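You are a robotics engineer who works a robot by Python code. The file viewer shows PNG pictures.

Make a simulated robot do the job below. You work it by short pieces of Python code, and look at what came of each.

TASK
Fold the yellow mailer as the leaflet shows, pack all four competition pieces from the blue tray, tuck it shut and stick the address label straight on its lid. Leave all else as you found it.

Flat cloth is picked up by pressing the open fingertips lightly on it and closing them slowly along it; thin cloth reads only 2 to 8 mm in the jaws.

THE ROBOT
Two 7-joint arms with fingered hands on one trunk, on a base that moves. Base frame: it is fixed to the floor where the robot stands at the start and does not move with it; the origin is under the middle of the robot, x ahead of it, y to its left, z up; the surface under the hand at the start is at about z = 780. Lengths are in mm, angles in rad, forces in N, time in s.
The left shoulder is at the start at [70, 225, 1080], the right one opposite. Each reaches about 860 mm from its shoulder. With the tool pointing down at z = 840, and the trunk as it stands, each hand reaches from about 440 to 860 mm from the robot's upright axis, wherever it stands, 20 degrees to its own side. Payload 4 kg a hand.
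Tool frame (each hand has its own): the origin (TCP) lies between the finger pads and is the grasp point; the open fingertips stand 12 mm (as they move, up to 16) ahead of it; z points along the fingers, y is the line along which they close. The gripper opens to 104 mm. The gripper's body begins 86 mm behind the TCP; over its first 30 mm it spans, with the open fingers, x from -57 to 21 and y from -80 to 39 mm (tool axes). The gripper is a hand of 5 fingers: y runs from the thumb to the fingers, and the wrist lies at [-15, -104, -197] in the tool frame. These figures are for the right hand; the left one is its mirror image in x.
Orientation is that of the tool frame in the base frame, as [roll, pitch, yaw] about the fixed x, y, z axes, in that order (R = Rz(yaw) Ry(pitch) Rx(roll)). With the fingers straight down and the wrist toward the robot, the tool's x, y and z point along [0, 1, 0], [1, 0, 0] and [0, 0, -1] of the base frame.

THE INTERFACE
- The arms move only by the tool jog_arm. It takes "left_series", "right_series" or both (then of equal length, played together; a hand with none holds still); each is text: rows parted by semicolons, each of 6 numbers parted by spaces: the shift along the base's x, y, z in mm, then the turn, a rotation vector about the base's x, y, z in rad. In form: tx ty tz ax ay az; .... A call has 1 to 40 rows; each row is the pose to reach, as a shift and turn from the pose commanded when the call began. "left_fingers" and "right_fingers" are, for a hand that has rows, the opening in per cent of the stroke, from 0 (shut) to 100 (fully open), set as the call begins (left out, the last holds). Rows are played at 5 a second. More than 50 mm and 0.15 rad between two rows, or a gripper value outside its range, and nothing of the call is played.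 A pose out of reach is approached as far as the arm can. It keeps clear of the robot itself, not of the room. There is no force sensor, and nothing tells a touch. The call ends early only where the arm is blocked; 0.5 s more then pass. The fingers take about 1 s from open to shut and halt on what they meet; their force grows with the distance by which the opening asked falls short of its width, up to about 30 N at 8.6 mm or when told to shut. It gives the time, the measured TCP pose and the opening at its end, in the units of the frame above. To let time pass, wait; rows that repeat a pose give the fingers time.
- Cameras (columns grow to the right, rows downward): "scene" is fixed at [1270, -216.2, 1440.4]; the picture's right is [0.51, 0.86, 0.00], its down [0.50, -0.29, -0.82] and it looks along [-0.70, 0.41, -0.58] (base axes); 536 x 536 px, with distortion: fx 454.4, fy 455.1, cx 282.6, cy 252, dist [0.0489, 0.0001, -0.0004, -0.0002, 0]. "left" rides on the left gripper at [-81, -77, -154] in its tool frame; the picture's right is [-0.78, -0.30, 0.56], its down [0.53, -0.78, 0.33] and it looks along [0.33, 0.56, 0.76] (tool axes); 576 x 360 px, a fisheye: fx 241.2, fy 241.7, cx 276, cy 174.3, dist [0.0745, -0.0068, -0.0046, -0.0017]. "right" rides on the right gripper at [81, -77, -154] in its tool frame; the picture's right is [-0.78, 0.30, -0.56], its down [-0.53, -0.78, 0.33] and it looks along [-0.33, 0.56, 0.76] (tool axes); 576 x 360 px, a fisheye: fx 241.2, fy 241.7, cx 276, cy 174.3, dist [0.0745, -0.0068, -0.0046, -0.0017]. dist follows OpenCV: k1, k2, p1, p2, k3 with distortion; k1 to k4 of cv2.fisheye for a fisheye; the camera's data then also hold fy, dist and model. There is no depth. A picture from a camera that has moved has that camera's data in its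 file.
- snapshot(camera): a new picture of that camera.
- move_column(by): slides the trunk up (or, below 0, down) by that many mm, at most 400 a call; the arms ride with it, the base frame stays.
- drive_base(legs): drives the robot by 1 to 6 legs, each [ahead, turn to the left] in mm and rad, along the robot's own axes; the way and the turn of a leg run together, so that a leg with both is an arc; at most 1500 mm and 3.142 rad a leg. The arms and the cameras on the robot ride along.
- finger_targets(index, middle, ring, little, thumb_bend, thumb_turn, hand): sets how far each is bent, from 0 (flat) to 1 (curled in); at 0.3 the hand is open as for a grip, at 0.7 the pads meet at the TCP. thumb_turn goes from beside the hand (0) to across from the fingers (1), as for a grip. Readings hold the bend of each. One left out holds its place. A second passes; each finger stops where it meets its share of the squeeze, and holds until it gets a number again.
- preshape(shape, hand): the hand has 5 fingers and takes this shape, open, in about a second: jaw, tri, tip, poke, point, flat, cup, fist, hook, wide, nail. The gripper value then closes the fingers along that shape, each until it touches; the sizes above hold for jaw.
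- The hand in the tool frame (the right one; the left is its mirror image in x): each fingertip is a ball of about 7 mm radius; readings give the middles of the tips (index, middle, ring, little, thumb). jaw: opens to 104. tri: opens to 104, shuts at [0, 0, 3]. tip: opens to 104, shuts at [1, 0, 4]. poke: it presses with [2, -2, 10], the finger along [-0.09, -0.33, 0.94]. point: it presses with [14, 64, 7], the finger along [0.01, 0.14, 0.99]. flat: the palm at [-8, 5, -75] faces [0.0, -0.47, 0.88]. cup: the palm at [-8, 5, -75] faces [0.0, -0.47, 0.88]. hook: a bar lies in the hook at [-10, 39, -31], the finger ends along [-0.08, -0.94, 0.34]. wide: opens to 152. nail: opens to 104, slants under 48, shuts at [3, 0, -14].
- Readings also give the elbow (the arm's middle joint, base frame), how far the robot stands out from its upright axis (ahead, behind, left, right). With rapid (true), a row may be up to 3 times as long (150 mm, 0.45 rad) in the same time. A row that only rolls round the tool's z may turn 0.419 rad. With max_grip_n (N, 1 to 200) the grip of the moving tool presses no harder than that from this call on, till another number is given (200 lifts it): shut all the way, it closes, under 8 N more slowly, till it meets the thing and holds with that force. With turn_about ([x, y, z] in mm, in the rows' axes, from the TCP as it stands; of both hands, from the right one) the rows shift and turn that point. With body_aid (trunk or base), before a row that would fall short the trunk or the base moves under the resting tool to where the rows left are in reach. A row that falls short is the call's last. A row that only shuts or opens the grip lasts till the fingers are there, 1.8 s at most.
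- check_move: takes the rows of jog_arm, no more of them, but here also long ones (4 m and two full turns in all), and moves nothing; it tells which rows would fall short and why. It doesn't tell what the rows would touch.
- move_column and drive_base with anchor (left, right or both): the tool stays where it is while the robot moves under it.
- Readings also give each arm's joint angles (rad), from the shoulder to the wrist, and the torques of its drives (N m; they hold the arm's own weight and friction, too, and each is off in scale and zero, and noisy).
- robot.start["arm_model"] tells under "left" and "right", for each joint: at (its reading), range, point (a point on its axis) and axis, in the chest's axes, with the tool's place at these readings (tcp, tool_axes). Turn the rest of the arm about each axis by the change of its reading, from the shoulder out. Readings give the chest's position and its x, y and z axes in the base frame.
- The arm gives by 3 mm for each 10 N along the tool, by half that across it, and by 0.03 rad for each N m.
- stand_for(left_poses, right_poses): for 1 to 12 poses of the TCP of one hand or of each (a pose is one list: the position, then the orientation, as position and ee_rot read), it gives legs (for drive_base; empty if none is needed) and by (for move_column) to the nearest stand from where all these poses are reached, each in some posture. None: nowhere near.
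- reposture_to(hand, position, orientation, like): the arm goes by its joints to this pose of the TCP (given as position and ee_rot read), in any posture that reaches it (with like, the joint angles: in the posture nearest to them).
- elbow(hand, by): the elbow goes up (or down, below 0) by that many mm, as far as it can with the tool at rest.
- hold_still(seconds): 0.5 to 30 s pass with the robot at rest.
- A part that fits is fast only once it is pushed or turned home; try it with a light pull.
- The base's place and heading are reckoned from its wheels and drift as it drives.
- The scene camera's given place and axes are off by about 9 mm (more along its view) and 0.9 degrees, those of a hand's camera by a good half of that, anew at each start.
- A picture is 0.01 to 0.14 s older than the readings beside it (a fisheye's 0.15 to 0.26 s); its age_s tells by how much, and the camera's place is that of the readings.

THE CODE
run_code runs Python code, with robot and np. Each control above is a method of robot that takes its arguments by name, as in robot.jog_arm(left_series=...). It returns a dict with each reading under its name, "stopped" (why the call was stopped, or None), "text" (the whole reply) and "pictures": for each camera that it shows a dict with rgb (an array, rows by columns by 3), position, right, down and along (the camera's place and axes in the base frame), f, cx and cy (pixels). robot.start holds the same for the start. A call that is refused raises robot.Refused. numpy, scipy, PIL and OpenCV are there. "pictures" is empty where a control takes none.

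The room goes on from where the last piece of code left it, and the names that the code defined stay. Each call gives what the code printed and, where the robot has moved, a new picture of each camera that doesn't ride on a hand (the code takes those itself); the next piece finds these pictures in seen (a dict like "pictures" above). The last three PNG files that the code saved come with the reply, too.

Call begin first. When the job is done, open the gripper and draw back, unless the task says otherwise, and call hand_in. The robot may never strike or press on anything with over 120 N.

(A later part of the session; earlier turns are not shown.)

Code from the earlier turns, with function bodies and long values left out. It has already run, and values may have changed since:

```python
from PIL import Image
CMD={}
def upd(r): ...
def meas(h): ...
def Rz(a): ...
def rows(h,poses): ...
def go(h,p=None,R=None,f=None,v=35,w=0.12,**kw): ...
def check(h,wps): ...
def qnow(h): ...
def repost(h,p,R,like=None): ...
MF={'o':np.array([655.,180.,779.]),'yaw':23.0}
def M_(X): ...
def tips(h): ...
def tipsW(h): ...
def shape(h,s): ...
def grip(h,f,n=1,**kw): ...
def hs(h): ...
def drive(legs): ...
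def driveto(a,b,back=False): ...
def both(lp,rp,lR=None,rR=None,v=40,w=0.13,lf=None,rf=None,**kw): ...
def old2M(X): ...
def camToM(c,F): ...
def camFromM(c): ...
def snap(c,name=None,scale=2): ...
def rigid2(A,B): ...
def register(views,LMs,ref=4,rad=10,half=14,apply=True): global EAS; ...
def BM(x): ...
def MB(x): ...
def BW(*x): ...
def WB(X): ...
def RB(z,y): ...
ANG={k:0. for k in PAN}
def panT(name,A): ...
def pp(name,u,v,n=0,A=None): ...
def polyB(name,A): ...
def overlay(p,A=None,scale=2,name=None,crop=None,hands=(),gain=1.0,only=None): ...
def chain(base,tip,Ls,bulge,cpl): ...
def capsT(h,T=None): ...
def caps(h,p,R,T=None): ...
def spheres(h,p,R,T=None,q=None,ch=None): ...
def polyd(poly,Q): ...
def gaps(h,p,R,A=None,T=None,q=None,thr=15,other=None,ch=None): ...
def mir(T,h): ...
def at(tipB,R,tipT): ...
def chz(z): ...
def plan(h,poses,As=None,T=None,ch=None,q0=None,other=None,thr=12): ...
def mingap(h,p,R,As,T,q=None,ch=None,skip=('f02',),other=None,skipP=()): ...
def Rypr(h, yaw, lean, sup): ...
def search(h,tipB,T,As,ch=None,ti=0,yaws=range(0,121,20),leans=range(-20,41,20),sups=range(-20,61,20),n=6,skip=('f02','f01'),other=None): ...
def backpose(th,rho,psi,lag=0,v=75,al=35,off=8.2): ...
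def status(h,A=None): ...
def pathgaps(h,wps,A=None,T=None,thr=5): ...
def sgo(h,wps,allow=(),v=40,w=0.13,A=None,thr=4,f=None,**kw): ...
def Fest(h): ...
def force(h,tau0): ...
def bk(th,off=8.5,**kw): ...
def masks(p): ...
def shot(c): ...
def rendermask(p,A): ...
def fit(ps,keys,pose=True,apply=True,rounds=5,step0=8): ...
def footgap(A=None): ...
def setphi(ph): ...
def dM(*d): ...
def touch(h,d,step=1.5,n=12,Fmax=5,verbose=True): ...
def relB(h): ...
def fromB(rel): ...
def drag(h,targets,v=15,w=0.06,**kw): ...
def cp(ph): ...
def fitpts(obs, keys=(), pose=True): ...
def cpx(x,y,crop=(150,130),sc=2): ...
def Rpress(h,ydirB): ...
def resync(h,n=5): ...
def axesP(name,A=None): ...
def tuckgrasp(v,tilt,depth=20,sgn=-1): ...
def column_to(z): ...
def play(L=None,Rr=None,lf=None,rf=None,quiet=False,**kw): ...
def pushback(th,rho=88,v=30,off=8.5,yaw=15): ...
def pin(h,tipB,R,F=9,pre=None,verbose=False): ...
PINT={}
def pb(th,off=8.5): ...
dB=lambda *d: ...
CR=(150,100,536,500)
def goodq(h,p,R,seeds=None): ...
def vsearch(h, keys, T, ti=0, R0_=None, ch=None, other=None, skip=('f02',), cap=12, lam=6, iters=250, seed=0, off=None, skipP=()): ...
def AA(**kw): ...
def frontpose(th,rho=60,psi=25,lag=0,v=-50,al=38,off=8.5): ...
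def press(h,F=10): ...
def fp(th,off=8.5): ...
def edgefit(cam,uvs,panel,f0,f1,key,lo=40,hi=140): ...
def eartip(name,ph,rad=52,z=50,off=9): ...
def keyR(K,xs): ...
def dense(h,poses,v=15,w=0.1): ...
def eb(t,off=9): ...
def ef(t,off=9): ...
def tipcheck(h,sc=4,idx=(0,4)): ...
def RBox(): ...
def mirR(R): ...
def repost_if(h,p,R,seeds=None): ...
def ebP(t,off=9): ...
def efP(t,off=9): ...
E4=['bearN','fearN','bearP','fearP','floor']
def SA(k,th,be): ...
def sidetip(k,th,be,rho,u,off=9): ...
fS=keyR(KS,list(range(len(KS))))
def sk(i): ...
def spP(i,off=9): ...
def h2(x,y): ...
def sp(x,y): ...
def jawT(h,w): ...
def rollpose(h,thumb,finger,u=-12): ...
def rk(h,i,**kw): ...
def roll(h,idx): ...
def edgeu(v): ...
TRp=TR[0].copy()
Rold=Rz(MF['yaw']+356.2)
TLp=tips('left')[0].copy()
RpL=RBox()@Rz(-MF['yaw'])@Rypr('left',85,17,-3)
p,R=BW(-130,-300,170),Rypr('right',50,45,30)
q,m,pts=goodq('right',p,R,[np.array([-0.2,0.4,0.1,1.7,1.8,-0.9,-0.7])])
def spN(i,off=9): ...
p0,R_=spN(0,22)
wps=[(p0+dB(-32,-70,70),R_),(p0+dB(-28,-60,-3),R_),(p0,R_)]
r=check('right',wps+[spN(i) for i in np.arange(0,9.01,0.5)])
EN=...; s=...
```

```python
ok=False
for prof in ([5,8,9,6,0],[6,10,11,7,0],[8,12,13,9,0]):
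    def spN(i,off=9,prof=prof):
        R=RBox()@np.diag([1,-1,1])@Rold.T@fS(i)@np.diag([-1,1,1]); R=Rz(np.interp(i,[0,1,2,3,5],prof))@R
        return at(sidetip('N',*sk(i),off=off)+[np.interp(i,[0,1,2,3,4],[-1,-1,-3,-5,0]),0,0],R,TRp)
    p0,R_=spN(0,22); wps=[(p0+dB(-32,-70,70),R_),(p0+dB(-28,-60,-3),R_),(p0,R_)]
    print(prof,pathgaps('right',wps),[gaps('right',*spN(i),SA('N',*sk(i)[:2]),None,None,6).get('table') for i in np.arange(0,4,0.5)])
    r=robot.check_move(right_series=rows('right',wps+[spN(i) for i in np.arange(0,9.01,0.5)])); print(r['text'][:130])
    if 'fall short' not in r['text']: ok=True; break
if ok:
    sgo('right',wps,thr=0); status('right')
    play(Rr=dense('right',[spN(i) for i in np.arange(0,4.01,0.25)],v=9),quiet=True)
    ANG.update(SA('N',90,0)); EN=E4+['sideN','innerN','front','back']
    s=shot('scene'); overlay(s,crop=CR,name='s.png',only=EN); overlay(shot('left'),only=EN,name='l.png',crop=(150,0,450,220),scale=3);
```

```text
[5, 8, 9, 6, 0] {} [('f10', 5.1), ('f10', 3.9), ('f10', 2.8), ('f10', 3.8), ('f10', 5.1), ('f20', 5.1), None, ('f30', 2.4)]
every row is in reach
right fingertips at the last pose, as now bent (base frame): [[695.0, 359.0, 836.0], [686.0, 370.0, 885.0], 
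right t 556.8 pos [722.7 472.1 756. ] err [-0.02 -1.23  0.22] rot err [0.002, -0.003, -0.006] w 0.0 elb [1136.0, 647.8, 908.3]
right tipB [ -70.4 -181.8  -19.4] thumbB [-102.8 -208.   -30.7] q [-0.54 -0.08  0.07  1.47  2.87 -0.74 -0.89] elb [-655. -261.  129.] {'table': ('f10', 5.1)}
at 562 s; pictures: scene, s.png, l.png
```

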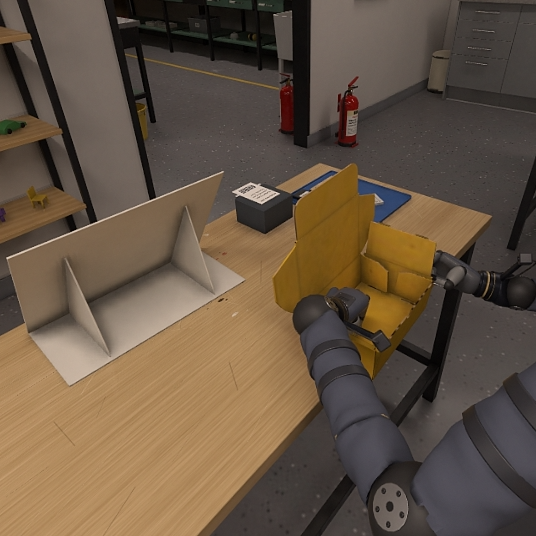

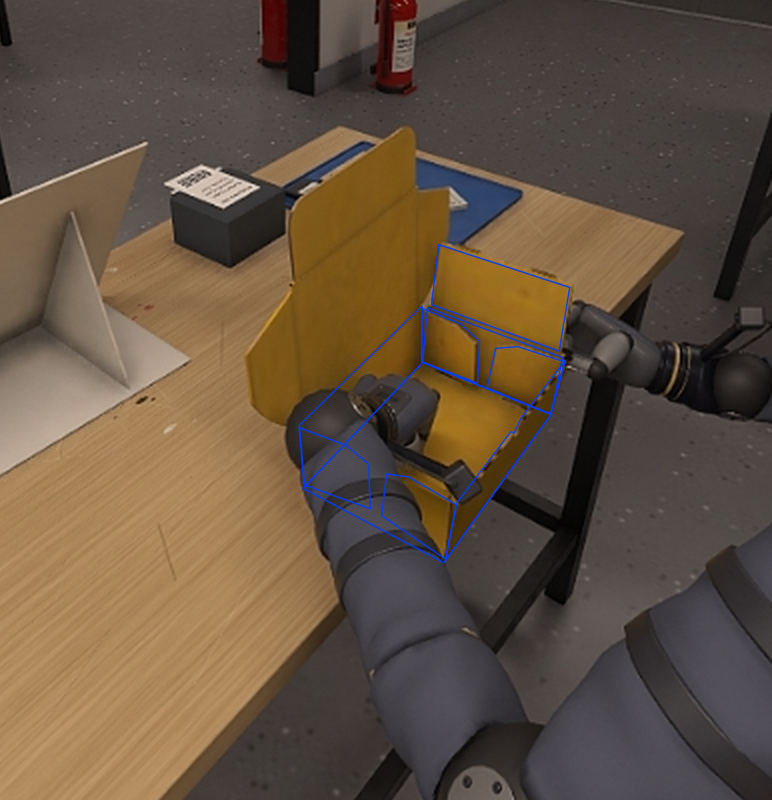

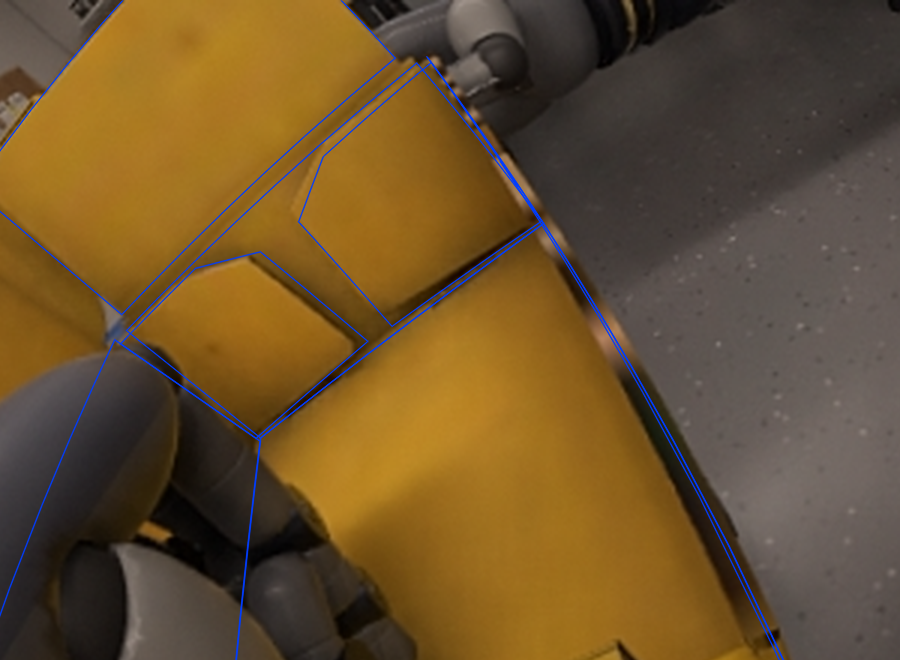

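```python
play(Rr=dense('right',[spN(i,off=10) for i in np.arange(4.25,5.01,0.25)]+[spN(i) for i in np.arange(5.25,7.01,0.25)],v=10),quiet=True)
play(Rr=dense('right',[spN(i) for i in np.arange(7.25,8.76,0.25)],v=8),quiet=True); upd(robot.hold_still(seconds=1))
ANG.update(SA('N',90,135)); l1=overlay(shot('left'),only=EN,crop=(150,0,450,220))
play(Rr=dense('right',[spN(8.25),spN(8),spN(7.5)],v=8),quiet=True)
go('right',CMD['right'][0]+dB(-10,-10,70),v=15,quiet=True)
sgo('right',[(BW(-20,-200,200),Rypr('right',80,15,0))],thr=-5); upd(robot.hold_still(seconds=0.7))
ANG.update(SA('N',66,89)); l=shot('left'); l2=overlay(l,only=EN,crop=(150,0,450,220)); Image.fromarray(np.hstack([l1,l2])).save('l.png')
s=shot('scene'); fit([s],['back'],step0=2); overlay(s,crop=CR,name='s.png'); rr=shot('right'); overlay(rr,only=EN,name='r.png',crop=(100,50,400,360)); print(force('left',PINT['left']))
```

```text
right t 576.1 pos [670.9 473.5 979.7] err [3.01 0.02 0.4 ] rot err [-0.008, 0.003, -0.001] w 0.0 elb [808.8, 871.9, 1085.8]
fit {'back': 88.0} [-132.4  -37.4    0. ] 359.9
[-1.71 -1.89 14.74]
at 577 s; pictures: scene, l.png, s.png, r.png
```

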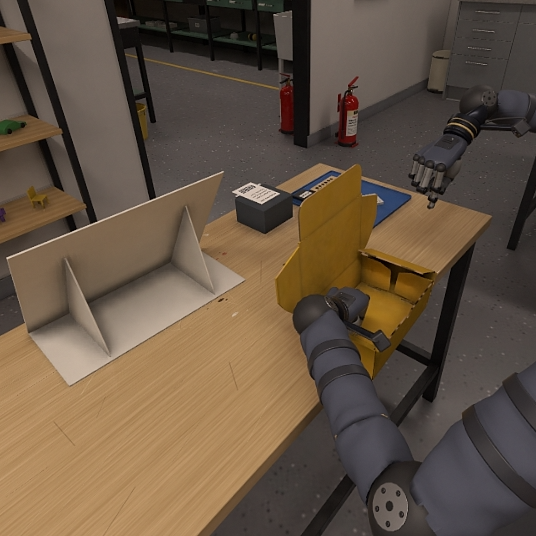

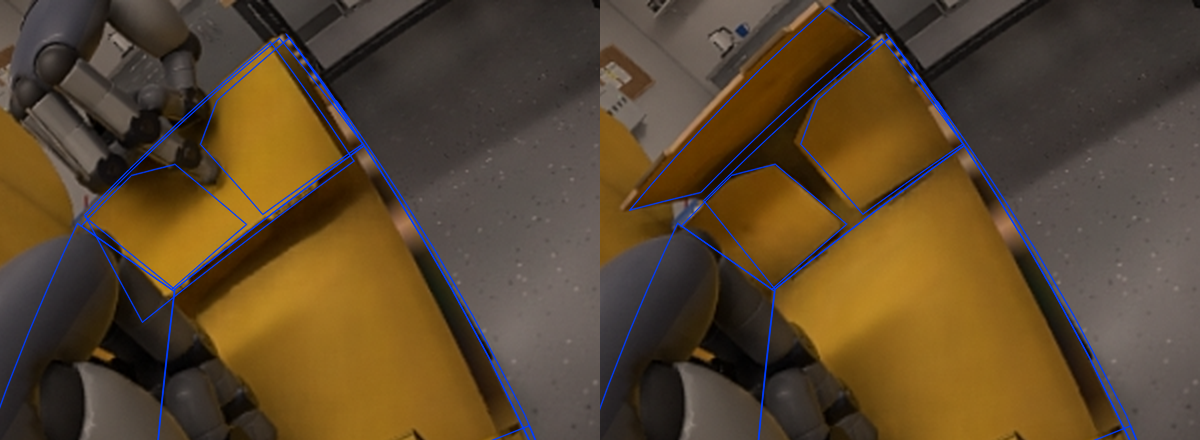

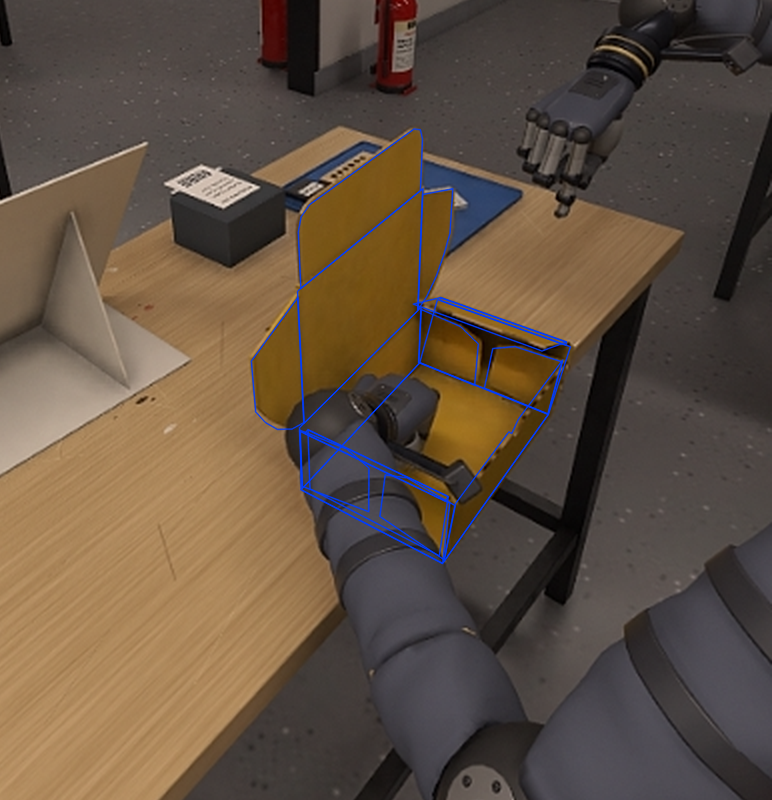

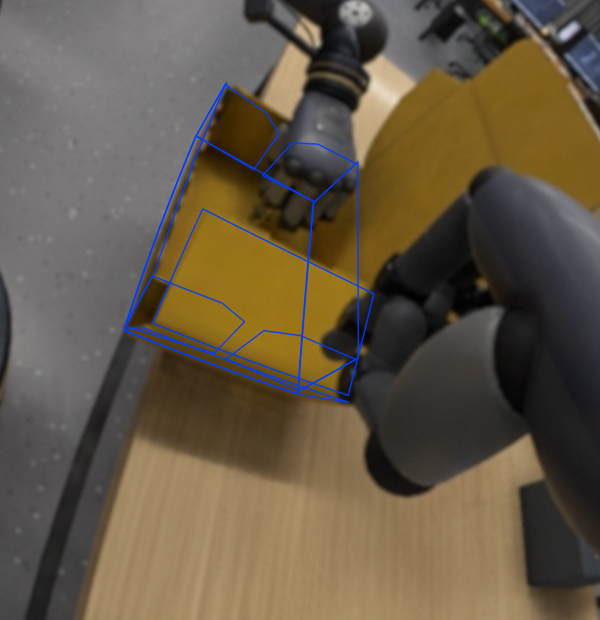

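```python
shape('right','jaw'); grip('right',84)
p,R,w,T=rk('right',0)
sgo('right',[(p+dB(0,-40,70),R),(p,R)],thr=3,f=w/1.04)
roll('right',np.arange(0.33,4.01,0.3333)); roll('right',[4.33,4.66,5])
go('right',CMD['right'][0]+dB(0,-1.5,0),f=0,quiet=True,max_grip_n=25); grip('right',0,n=4); hs('right')
l1=overlay(shot('left'),only=[],crop=(150,0,420,200),scale=3,gain=1.4)
grip('right',42,n=2); upd(robot.hold_still(seconds=1.0))
go('right',CMD['right'][0]+dB(0,0,110),v=20,quiet=True)
ANG.update(SA('N',90,180)); ANG.update(bearN=90,bearP=90,fearN=90,fearP=90)
l2=overlay(shot('left'),only=[],crop=(150,0,420,200),scale=3,gain=1.4); Image.fromarray(np.hstack([l1,l2])).save('l.png')
```

```text
right t 581.8 pos [676.8 409.3 868.9] err [ 0.09 -0.89  1.98] rot err [-0.007, 0.004, -0.002] w 94.3 elb [846.9, 788.5, 953.3]
right w 32.6 tips [[-17.0, -91.0, 32.0], [-2.0, -90.0, 34.0], [14.0, -89.0, 37.0], [-13.0, -130.0, 32.0]]
right w 22.3 tips [[-16.0, -96.0, 30.0], [-1.0, -95.0, 30.0], [17.0, -95.0, 34.0], [-12.0, -129.0, 30.0]]
right jaw 20.3 [0.62, 0.62, 0.62, 0.65, 0.63, 1.0] [[4.5, 19.8, 3.3], [-11.0, 19.2, 2.5], [-26.2, 18.1, 0.2], [-42.6, 15.3, -12.0], [-0.1, -14.1, 1.6]]
at 601 s; pictures: scene, l.png
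```

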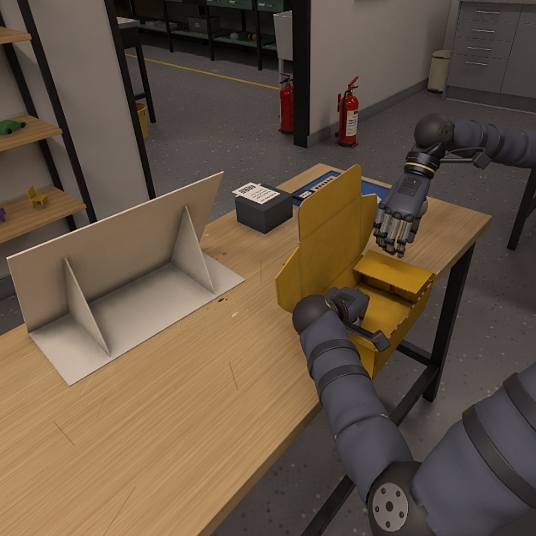

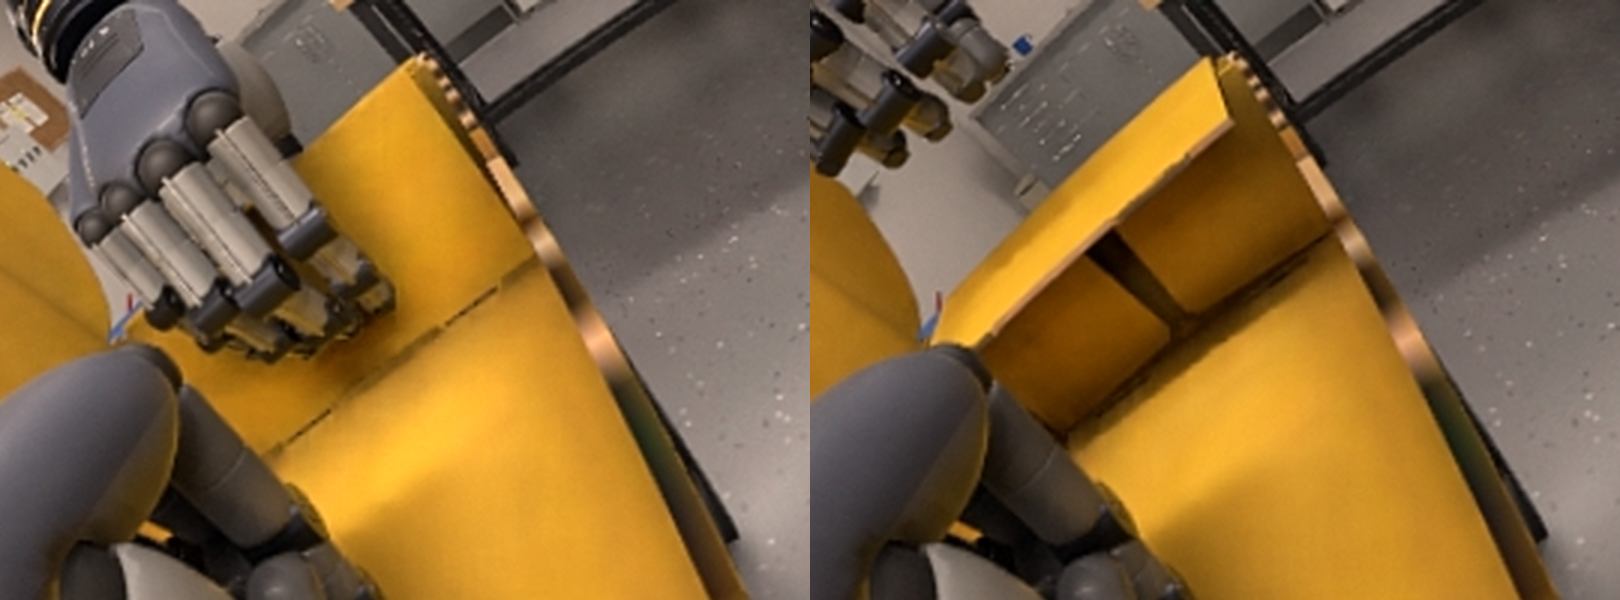

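```python
ANG.update(SA('N',88,115))
s=shot('scene'); fit([s],['back'],step0=1)
RKa=np.array([np.r_[a,b] for a,b in [((-22,52),(56,88)),((-10,45),(60,76)),((-9,36),(55,47)),((-9,31),(42,28)),((-9,28),(28,21)),((-8,27),(17,21))]],float)
p,R,w,T=rk('right',0)
sgo('right',[(p+dB(0,-5,35),R)],thr=-3,f=w/1.04); go('right',p,R,v=10,quiet=True)
roll('right',np.arange(0.5,4.01,0.5))
l1=overlay(shot('left'),only=[],crop=(150,0,420,200),scale=2,gain=1.4)
p,R,w,T=rk('right',5); go('right',p,R,f=0,v=4,quiet=True,max_grip_n=200); grip('right',0,n=4); hs('right'); print(WB(tipsW('right')).round())
l2=overlay(shot('left'),only=[],crop=(150,0,420,200),scale=2,gain=1.4); Image.fromarray(np.hstack([l1,l2])).save('l.png')
overlay(shot('right'),only=EN,name='r.png');
```

```text
fit {'back': 87.8} [-132.7  -39.4    0. ] 359.6
right t 602.6 pos [686.  386.2 885.8] err [ 0.23  1.38 -0.77] rot err [-0.003, 0.001, 0.004] w 74.9 elb [799.2, 799.6, 1002.9]
right w 25.2 tips [[-17.0, -90.0, 24.0], [-2.0, -90.0, 24.0], [15.0, -91.0, 29.0], [-13.0, -125.0, 30.0]]
right jaw 14.5 [0.67, 0.67, 0.67, 0.68, 0.66, 1.0] [[5.1, 12.6, 4.2], [-11.9, 13.4, 2.3], [-26.8, 13.5, -0.8], [-43.0, 13.4, -13.0], [0.2, -6.2, -0.1]]
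[[ -19. -104.   20.]
 [  -2. -103.   22.]
 [  12. -102.   25.]
 [  29.  -99.   37.]
 [ -15. -121.   29.]]
at 613 s; pictures: scene, l.png, r.png
```

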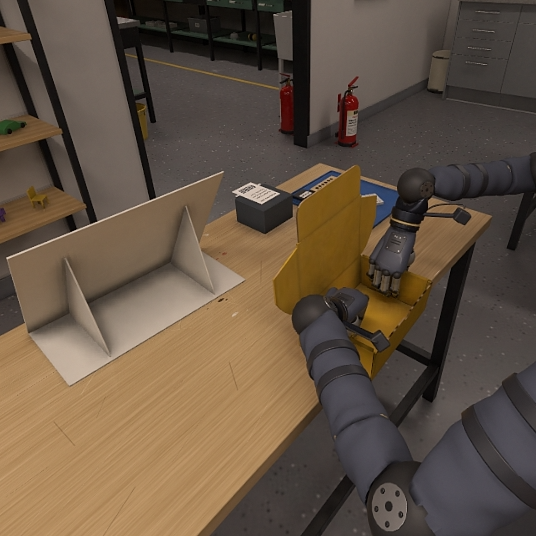

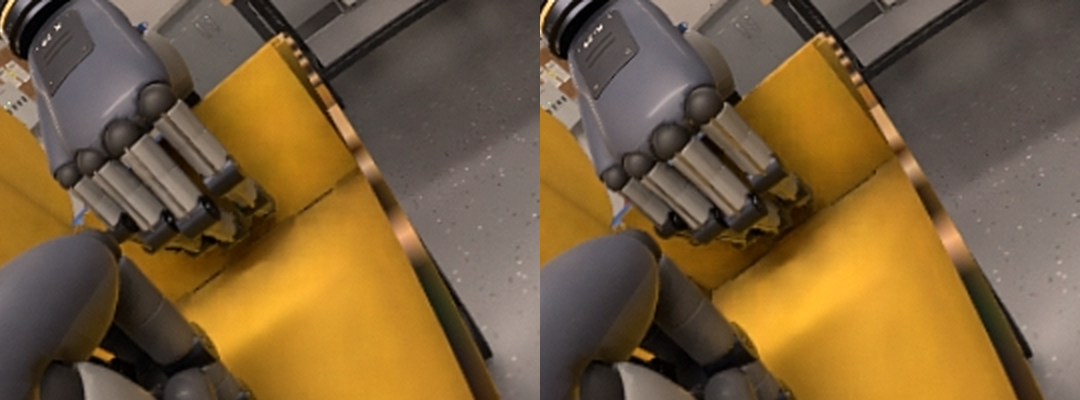

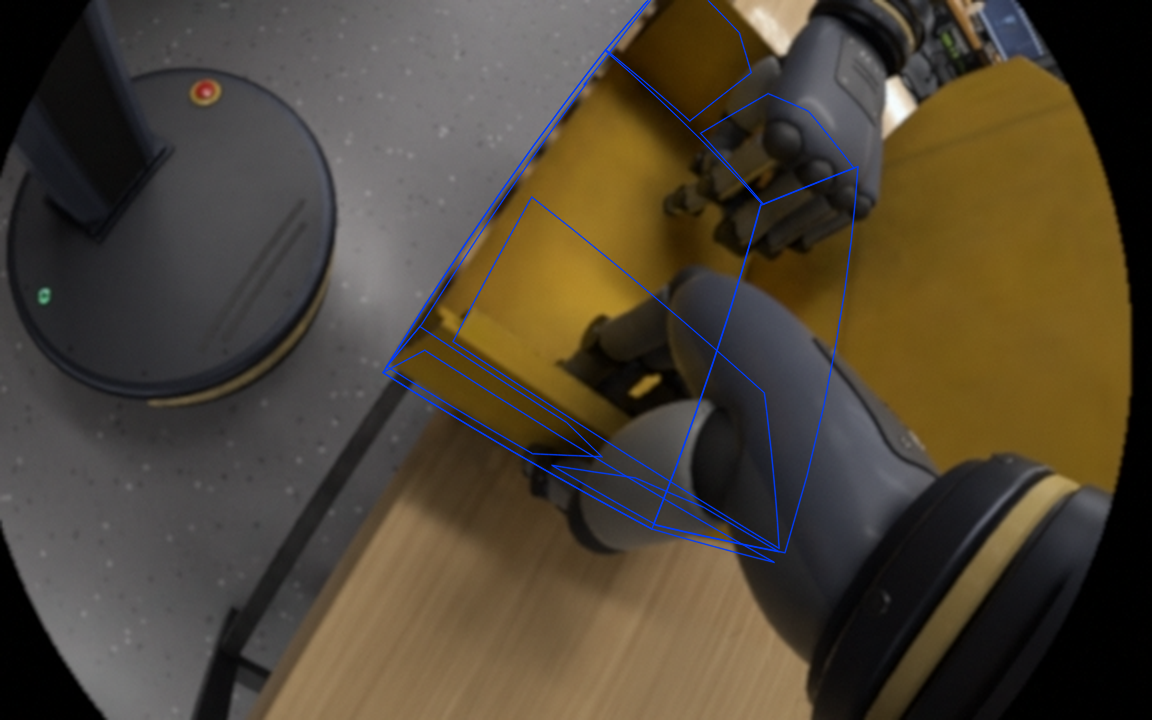

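```python
grip('right',42,n=2); upd(robot.hold_still(seconds=1.0))
go('right',CMD['right'][0]+dB(0,0,110),v=20,quiet=True)
sgo('right',[(BW(-20,-200,200),Rypr('right',80,15,0))],thr=-50); upd(robot.hold_still(seconds=1.0))
ANG.update(SA('N',90,180))
overlay(shot('left'),only=[],crop=(150,0,450,250),scale=4,gain=1.3,name='l.png');
```

```text
right t 618.6 pos [666.9 473.7 979.5] err [0.71 0.72 0.2 ] rot err [-0.007, 0.007, 0.004] w 43.5 elb [807.9, 868.4, 1079.7]
at 620 s; pictures: scene, l.png
```

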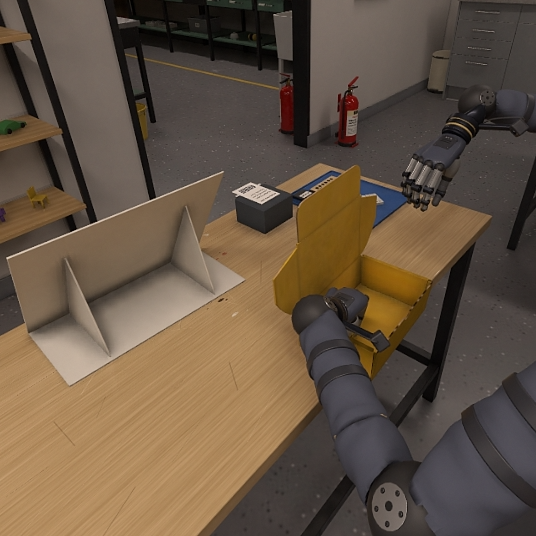

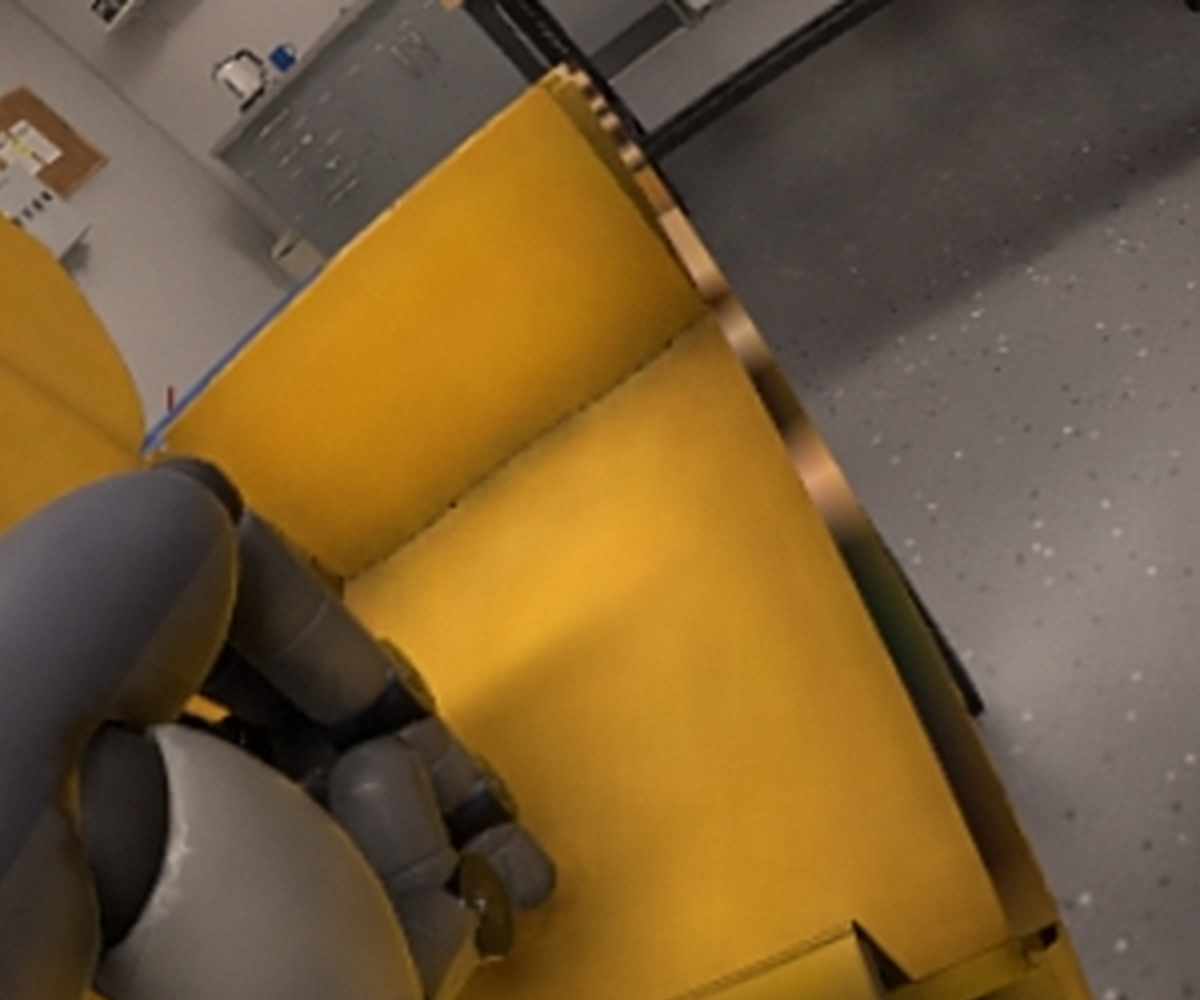

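```python
shape('right','poke'); TR=tips('right').copy(); TRp=TR[0].copy()
s=shot('scene'); fit([s],['back','lid'],step0=1)
print(gaps('left',*meas('left'),None,None,qnow('left'),20))
def wingtip(k,ph,rad=52,rho=78,off=9,A=None):
    s_=1 if k=='P' else -1; A=dict(ANG if A is None else A); A['wing'+k]=ph
    return pp('wing'+k,157+rho,s_*(111+rad),-off,A)
oth=spheres('left',*meas('left'),None,qnow('left'))
phs=[0,30,60,90,115,138]
seedsW=[RB((-0.45,0.75,-0.45),(0.75,0.6,0.2)),RB((-0.35,0.8,-0.45),(0.75,0.55,0.4)),RB((-0.1,0.88,-0.45),(0.75,0.35,0.55)),RB((0.1,0.88,-0.45),(0.7,0.25,0.65)),RB((0.3,0.85,-0.4),(0.7,0.1,0.7)),RB((0.45,0.8,-0.4),(0.65,0,0.75))]
KW=[vsearch('right',[(wingtip('N',t),[AA(wingN=t)])],TR,R0_=R,other=oth,cap=10,lam=15,skip=('f02','f01'))[0] for t,R in zip(phs,seedsW)]
plan('right',[at(t,R,TR[0]) for t,R in KW],[AA(wingN=t) for t in phs],TR,other=oth,thr=8);
```

```text
fit {'back': 86.8, 'lid': 0.8} [-132.7  -35.9    0. ] 359.6
{'floor': ('f02', 1.5), 'lid': ('palm', 15.1), 'fearP': ('t0', 10.4), 'bearP': ('t0', 16.3), 'sideP': ('t0', 12.9), 'spineP': ('t0', 9.1), 'innerP': ('t0', 6.9), 'table': ('f02', 3.9)}
[  94. -163.  158.] gap 10.5 z [-0.27  0.82 -0.51] y [0.89 0.41 0.19] turn 14
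[  67. -161.  160.] gap 17.3 z [-0.16  0.82 -0.56] y [0.84 0.41 0.36] turn 14
[  45. -145.  161.] gap 26.9 z [-0.03  0.86 -0.51] y [0.79 0.33 0.52] turn 6
[  33. -120.  161.] gap 31.3 z [ 0.1   0.89 -0.45] y [0.71 0.26 0.66] turn 0
[ 34. -97. 161.] gap 26.5 z [ 0.3   0.86 -0.41] y [0.7  0.09 0.71] turn 0
[ 44. -78. 161.] gap 18.7 z [ 0.45  0.8  -0.4 ] y [0.66 0.01 0.75] turn 0
0 e0 m0.82 elb [-384. -450.  169.] wr [ -81. -417.  227.] {'wingN': ('f02', 0.8)}
1 e0 m0.83 elb [-421. -447.  152.] wr [-120. -414.  219.] {'wingN': ('f02', 0.8)}
2 e0 m0.71 elb [-465. -418.  127.] wr [-163. -398.  194.] {'wingN': ('f02', 0.8)}
3 e0 m0.66 elb [-494. -377.  109.] wr [-190. -370.  169.] {'wingN': ('f02', 0.8)}
4 e0 m0.55 elb [-535. -342.  102.] wr [-229. -325.  154.] {'wingN': ('f02', 0.8)}
5 e0 m0.51 elb [-549. -330.  101.] wr [-245. -286.  149.] {'wingN': ('f02', 0.8)}
at 621 s; pictures: scene
```

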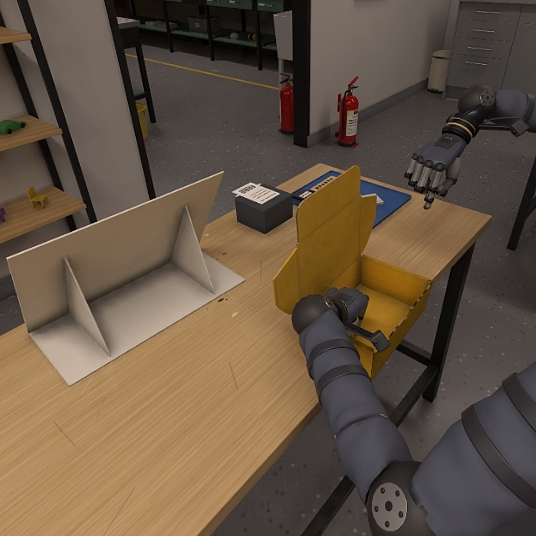

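```python
fW=keyR(KW,phs); A0=dict(ANG); RW0=RBox().copy()
def wN(t,off=9): return at(wingtip('N',t,rad=50,rho=66,off=off,A=A0),fW(t),TRp)
p0,R_=wN(0,20)
sgo('right',[(p0+dB(-60,-90,30),Rypr('right',85,35,0)),(p0+dB(0,-70,5),R_),(p0,R_)],thr=3)
LID=['lid','tuck','wingN','wingP','back']
ims=[]
for ts in (range(0,46,9),range(54,91,9),list(range(99,135,9))+[135]*3):
    play(Rr=dense('right',[wN(t) for t in ts],v=10),quiet=True); ANG['wingN']=list(ts)[-1]
    s=shot('scene'); fit([s],['lid'],pose=False,step0=4); ims.append(overlay(s,crop=(250,130,500,400),only=LID))
Image.fromarray(np.hstack(ims)).save('s.png')
play(Rr=dense('right',[wN(t) for t in range(125,55,-10)]),quiet=True); upd(robot.hold_still(seconds=0.7))
ANG['wingN']=85; s=shot('scene'); fit([s],['lid'],pose=False,step0=4); overlay(s,crop=CR,only=LID,name='s2.png'); overlay(shot('right'),only=LID,name='r.png');
```

```text
right t 624.8 pos [561.6 404.2 924.6] err [-0.54  0.81 -0.61] rot err [0.001, 0.007, -0.001] w 0.1 elb [781.9, 795.9, 1015.6]
fit {'lid': 13.6} [-132.7  -35.9    0. ] 359.6
fit {'lid': 9.8} [-132.7  -35.9    0. ] 359.6
fit {'lid': 4.8} [-132.7  -35.9    0. ] 359.6
fit {'lid': 2.1} [-132.7  -35.9    0. ] 359.6
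at 633 s; pictures: scene, s.png, s2.png, r.png
```

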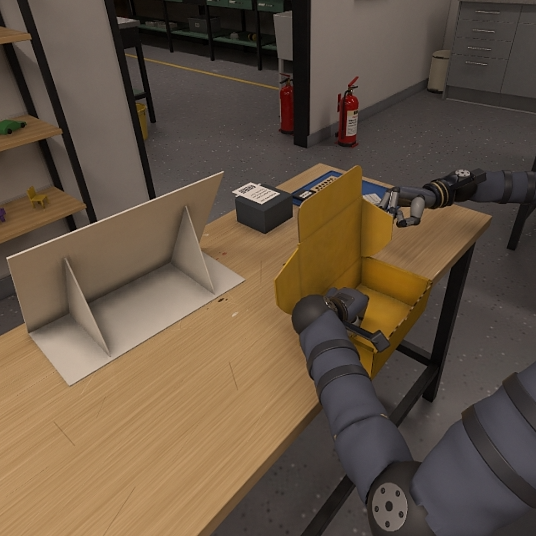

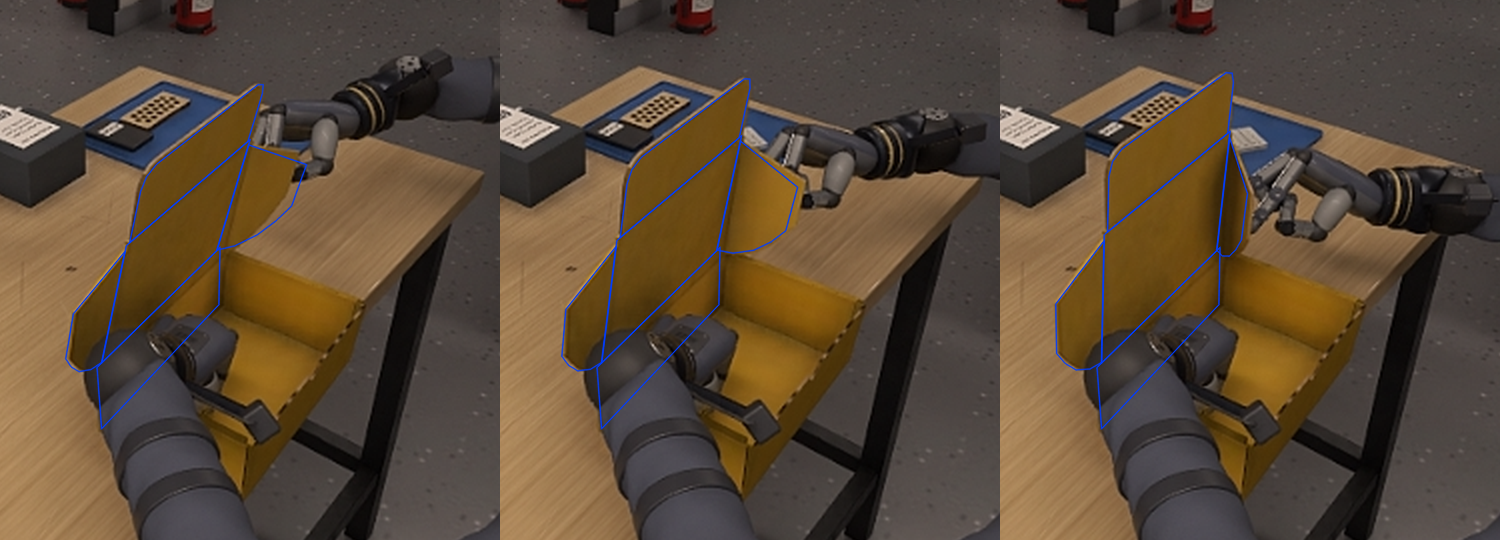

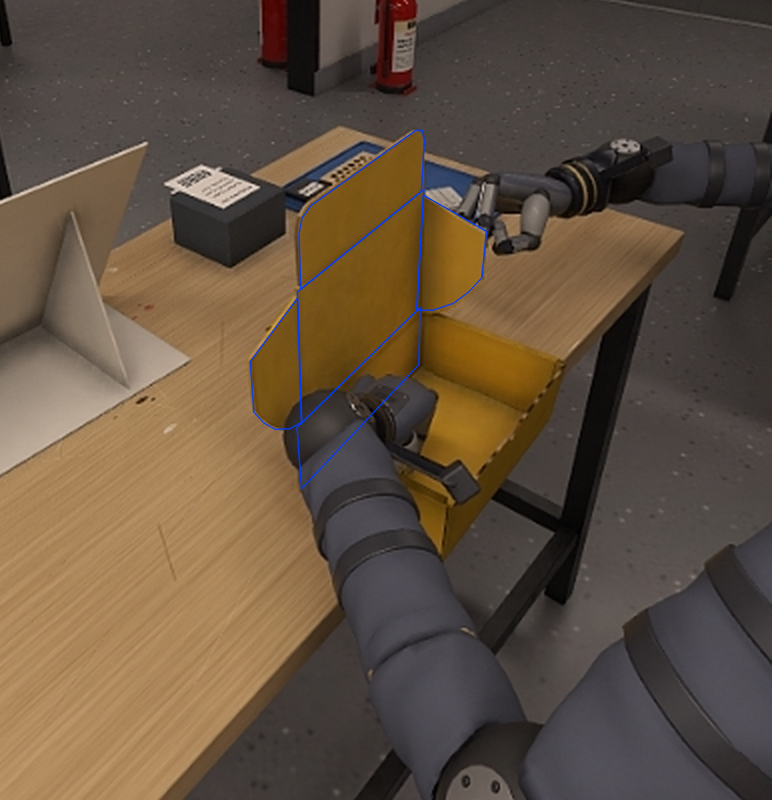

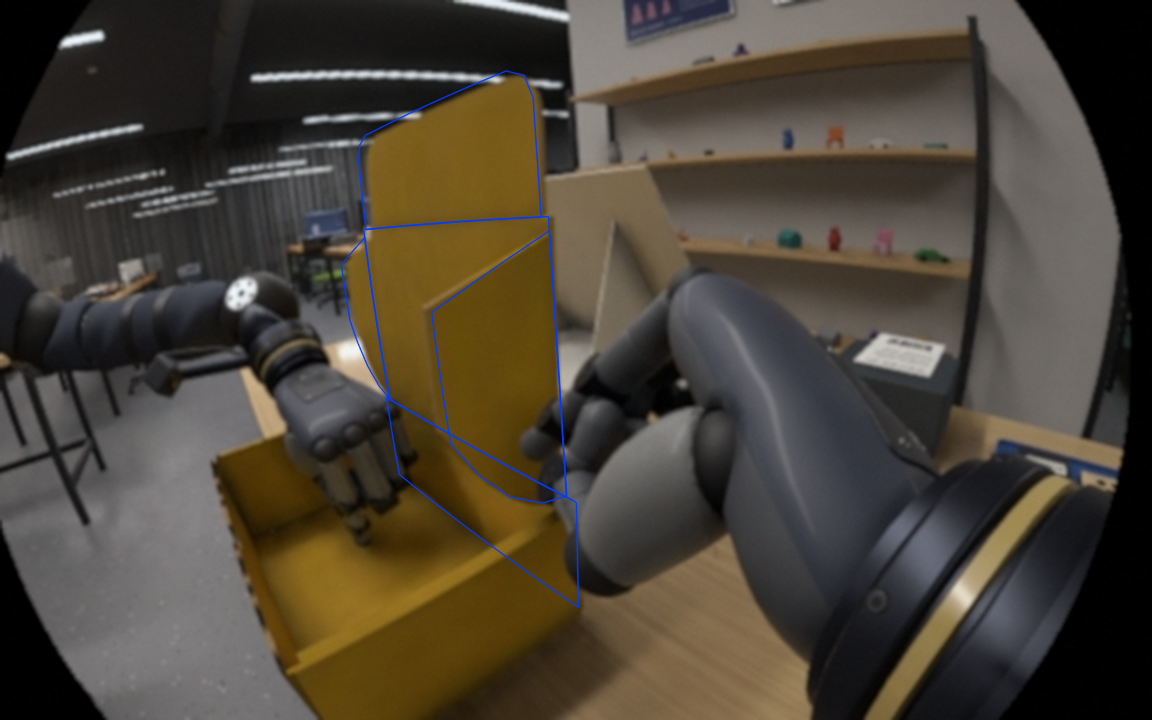

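```python
play(Rr=dense('right',[wN(t) for t in list(range(65,143,9))+[143]],v=10)+[wN(143)]*3,quiet=True)
play(Rr=dense('right',[wN(t) for t in range(130,65,-10)]),quiet=True); ANG['wingN']=92
sgo('right',[(CMD['right'][0]+dB(-70,-40,10),None),(BW(-90,-150,200),Rypr('right',40,10,0))],thr=0); upd(robot.hold_still(seconds=0.5))
overlay(shot('right'),only=LID+['innerN'],name='r.png');
```

```text
NOT MOVED right hand would fall short: row 2 (row 2: joint 4 at its end (1 is at the shoulder); short by 25.0 mm and 0.297 rad; the last pose is in reach with the trunk moved by 100.0 mm; with body_aid the robot looks for a place from which the rows are in reach)
right fingertips at the last pose, as now bent (base frame): [[752.0, 443.0, 977.0], [749.0, 459.0, 1025.0], [737.0, 471.0, 1033.0], [729.0, 480.0
Traceback (most recent call last):
  File "code105", line 4, in <module>
    sgo('right',[(CMD['right'][0]+dB(-70,-40,10),None),(BW(-90,-150,200),Rypr('right',40,10,0))],thr=0); upd(robot.hold_still(seconds=0.5))
    ~~~^^^^^^^^^^^^^^^^^^^^^^^^^^^^^^^^^^^^^^^^^^^^^^^^^^^^^^^^^^^^^^^^^^^^^^^^^^^^^^^^^^^^^^^^^^^^^^^^
  File "code41", line 15, in sgo
    if 'fall short' in r['text']: print('NOT MOVED',r['text'][:400]); raise RuntimeError('reach')
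                                                                      ^^^^^^^^^^^^^^^^^^^^^^^^^^^
RuntimeError: reach
at 638 s; pictures: scene
```

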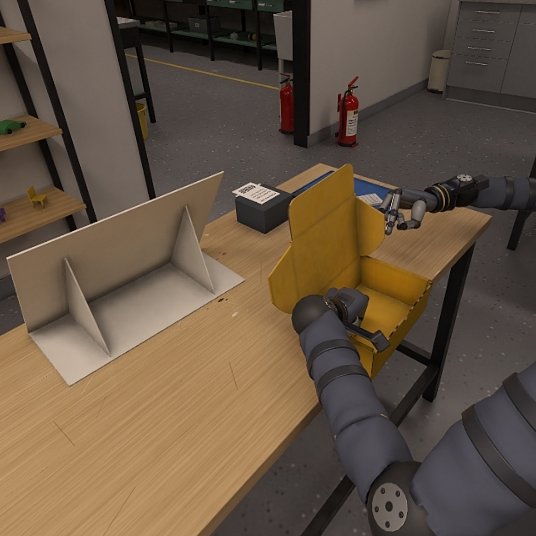

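```python
s=shot('scene'); fit([s],['lid'],pose=False,step0=4)
sgo('right',[(CMD['right'][0]+dB(-70,-40,10),None),(BW(-40,-160,170),Rypr('right',45,35,0))],thr=0); upd(robot.hold_still(seconds=0.5))
rr=shot('right'); print(WB(rr['position'])); overlay(rr,only=['lid','tuck','wingN','innerN'],name='r.png');
```

```text
fit {'lid': -3.7} [-132.7  -35.9    0. ] 359.6
right t 640.1 pos [699.9 438.1 948.8] err [ 1.47  0.52 -0.5 ] rot err [-0.006, 0.004, -0.004] w 0.1 elb [836.1, 910.2, 1153.4]
[-203.37 -212.61  255.39]
at 641 s; pictures: scene, r.png
```

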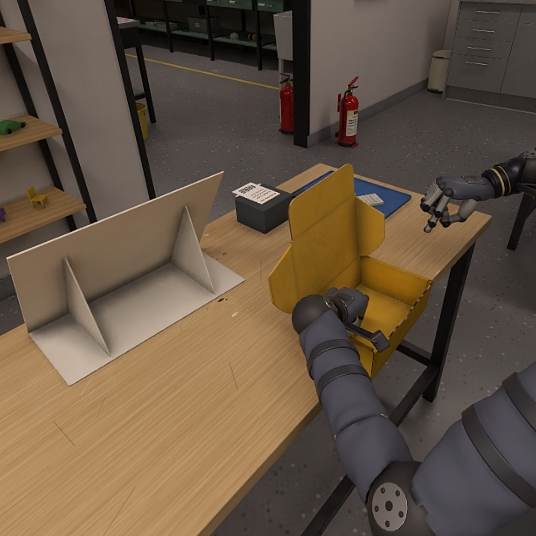

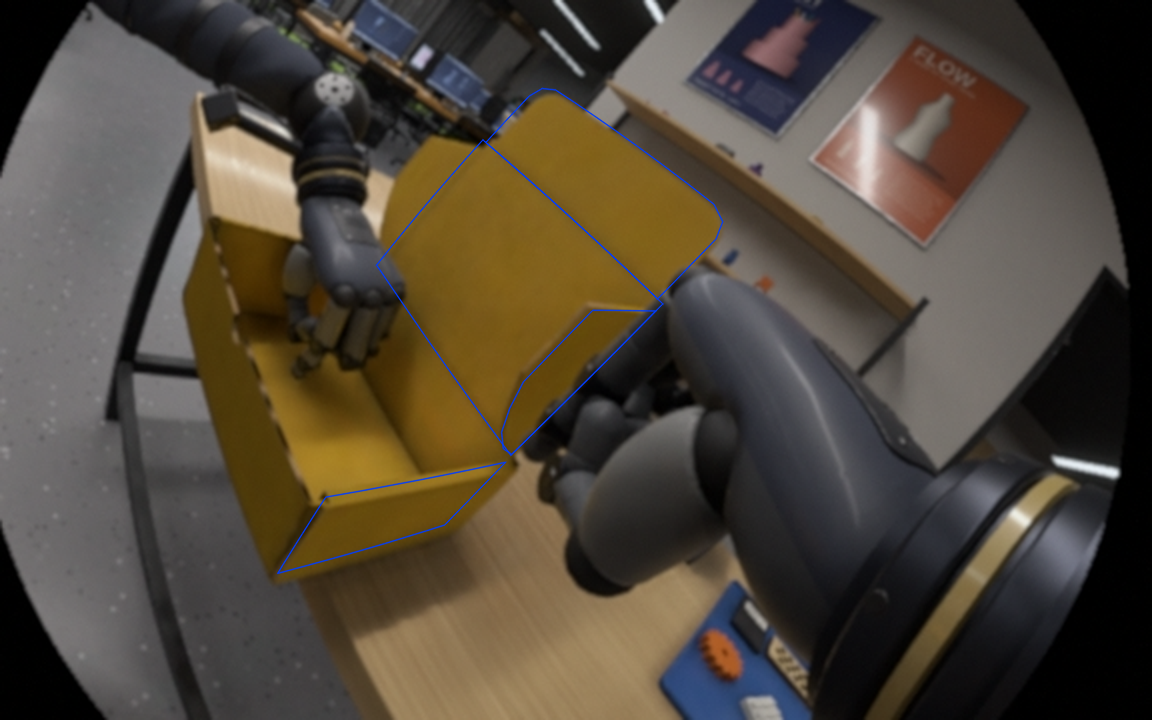

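```python
ANG['wingN']=95
go('left',CMD['left'][0]+[0,0,40],quiet=True)
sgo('left',[(CMD['left'][0]+dB(-20,30,70),None),(BW(-20,260,170),Rypr('left',75,35,0))],thr=0)
K=vsearch('right',[((0,-10,9),[AA(lid=10)])],TR,R0_=Rypr('right',50,12,0),cap=10,lam=10,skip=('f02','f01'))
Rp=K[0][1]
sgo('right',[at((-30,-40,150),Rp,TRp),at((-5,-12,70),Rp,TRp),at((0,-10,15),Rp,TRp)],thr=2)
press('right',12); status('right')
s=shot('scene'); fit([s],['lid'],step0=2); A0=dict(ANG); TLp=tips('left')[0].copy()
def wP(t,off=9): return at(wingtip('P',t,rad=50,rho=66,off=off,A=A0),RBox()@np.diag([1,-1,1])@RW0.T@fW(t)@np.diag([-1,1,1]),TLp)
oth=spheres('right',*meas('right'),None,qnow('right'))
plan('left',[wP(t) for t in (0,60,140)],[AA(wingP=t) for t in (0,60,140)],tips('left'),other=oth,thr=6);
```

```text
left t 643.7 pos [808.5  33.5 950.5] err [2.09 2.3  1.2 ] rot err [-0.002, 0.0, 0.001] w 0.0 elb [1208.9, -95.1, 1070.7]
[  0 -10   9] gap 13.3 z [ 0.13  0.16 -0.98] y [0.62 0.75 0.21] turn 0
NOT MOVED right hand would fall short: row 1, 2 (row 1: joint 3, 5 at its end (1 is at the shoulder); short by 39.0 mm and 0.157 rad; another posture of the arm reaches the last pose; with body_aid the robot looks for a place from which the rows are in reach)
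right fingertips at the last pose, as now bent (base frame): [[710.0, 290.0, 795.0], [705.0, 307.0, 843.0], [692.0, 317.0, 850.0], [682.0, 325.0, 857.
Traceback (most recent call last):
  File "code107", line 7, in <module>
    sgo('right',[at((-30,-40,150),Rp,TRp),at((-5,-12,70),Rp,TRp),at((0,-10,15),Rp,TRp)],thr=2)
    ~~~^^^^^^^^^^^^^^^^^^^^^^^^^^^^^^^^^^^^^^^^^^^^^^^^^^^^^^^^^^^^^^^^^^^^^^^^^^^^^^^^^^^^^^^
  File "code41", line 15, in sgo
    if 'fall short' in r['text']: print('NOT MOVED',r['text'][:400]); raise RuntimeError('reach')
                                                                      ^^^^^^^^^^^^^^^^^^^^^^^^^^^
RuntimeError: reach
at 644 s; pictures: scene
```

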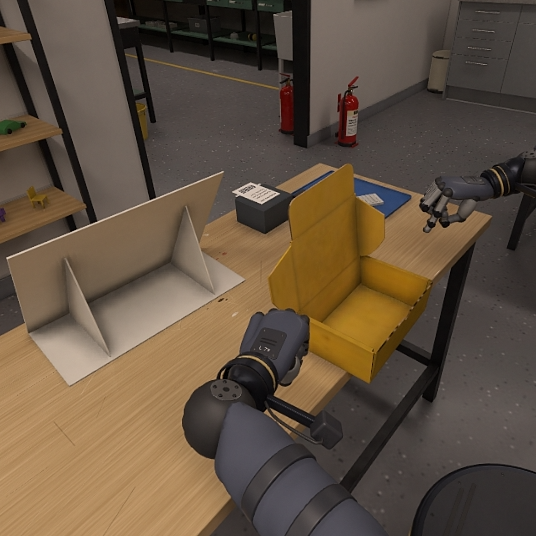

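```python
print(qnow('right'))
def unwind(h,p,R,seed=(0.3,0.45,-0.4,1.8,0.9,-1.0,0.0)):
    q,m,pts=goodq(h,p,R,[np.array(seed)]); print('q',q,round(m,2),M_(pts[3])); repost(h,p,R,q)
sgo('right',[(BW(-40,-340,220),None)])
unwind('right',BW(-40,-320,220),Rypr('right',45,30,0))
sgo('right',[at((-40,-90,150),Rypr('right',50,22,0),TRp),at((-20,-25,125),Rp,TRp),at((-5,-12,70),Rp,TRp),at((0,-10,15),Rp,TRp)],thr=2)
press('right',12); status('right')
s=shot('scene'); fit([s],['lid'],step0=2); A0=dict(ANG); TLp=tips('left')[0].copy()
def wP(t,off=9): return at(wingtip('P',t,rad=50,rho=66,off=off,A=A0),RBox()@np.diag([1,-1,1])@RW0.T@fW(t)@np.diag([-1,1,1]),TLp)
oth=spheres('right',*meas('right'),None,qnow('right'))
plan('left',[wP(t) for t in (0,60,140)],[AA(wingP=t) for t in (0,60,140)],tips('left'),other=oth,thr=6);
```

```text
[ 0.6   1.42 -1.25  2.43  2.62  0.31 -1.54]
right t 646.0 pos [645.  611.8 999.5] err [1.02 2.66 0.2 ] rot err [-0.006, 0.004, -0.004] w 0.1 elb [902.7, 915.1, 1321.0]
q [-0.4   0.72  0.66  2.25  1.68 -1.13 -0.66] 0.26 [-574.68 -509.92  197.93]
right [649.1, 590.8, 999.4] [-0.606, 0.899, 0.689, 2.253, 1.791, -0.888, -0.703] [988.8, 903.8, 1035.0]
right t 652.3 pos [706.9 288.6 799.7] err [-0.42 -1.96  2.01] rot err [-0.004, -0.002, 0.005] w 0.1 elb [874.0, 705.1, 903.9]
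pin right F [-1.65 -3.4  15.11] tip [ -6.48 -14.11  12.1 ]
right tipB [ -6.5 -14.1  12.1] thumbB [-17.3 -21.4  53.7] q [ 0.2   0.41 -0.72  1.96  0.47 -0.94 -0.03] elb [-424. -396.  124.] {'floor': ('f02', 2.4), 'table': ('f02', 4.8)}
fit {'lid': -3.2} [-132.2  -31.9    0. ] 359.6
0 e0 m0.68 elb [-374.  327.  172.] wr [-66. 343. 213.] {'wingP': ('f02', 0.8)}
1 e0 m0.82 elb [-452.  306.  131.] wr [-146.  326.  185.] {'wingP': ('f02', 0.8)}
2 e0 m0.54 elb [-537.  216.   98.] wr [-229.  218.  142.] {'wingP': ('f02', 0.8)}
at 653 s; pictures: scene
```

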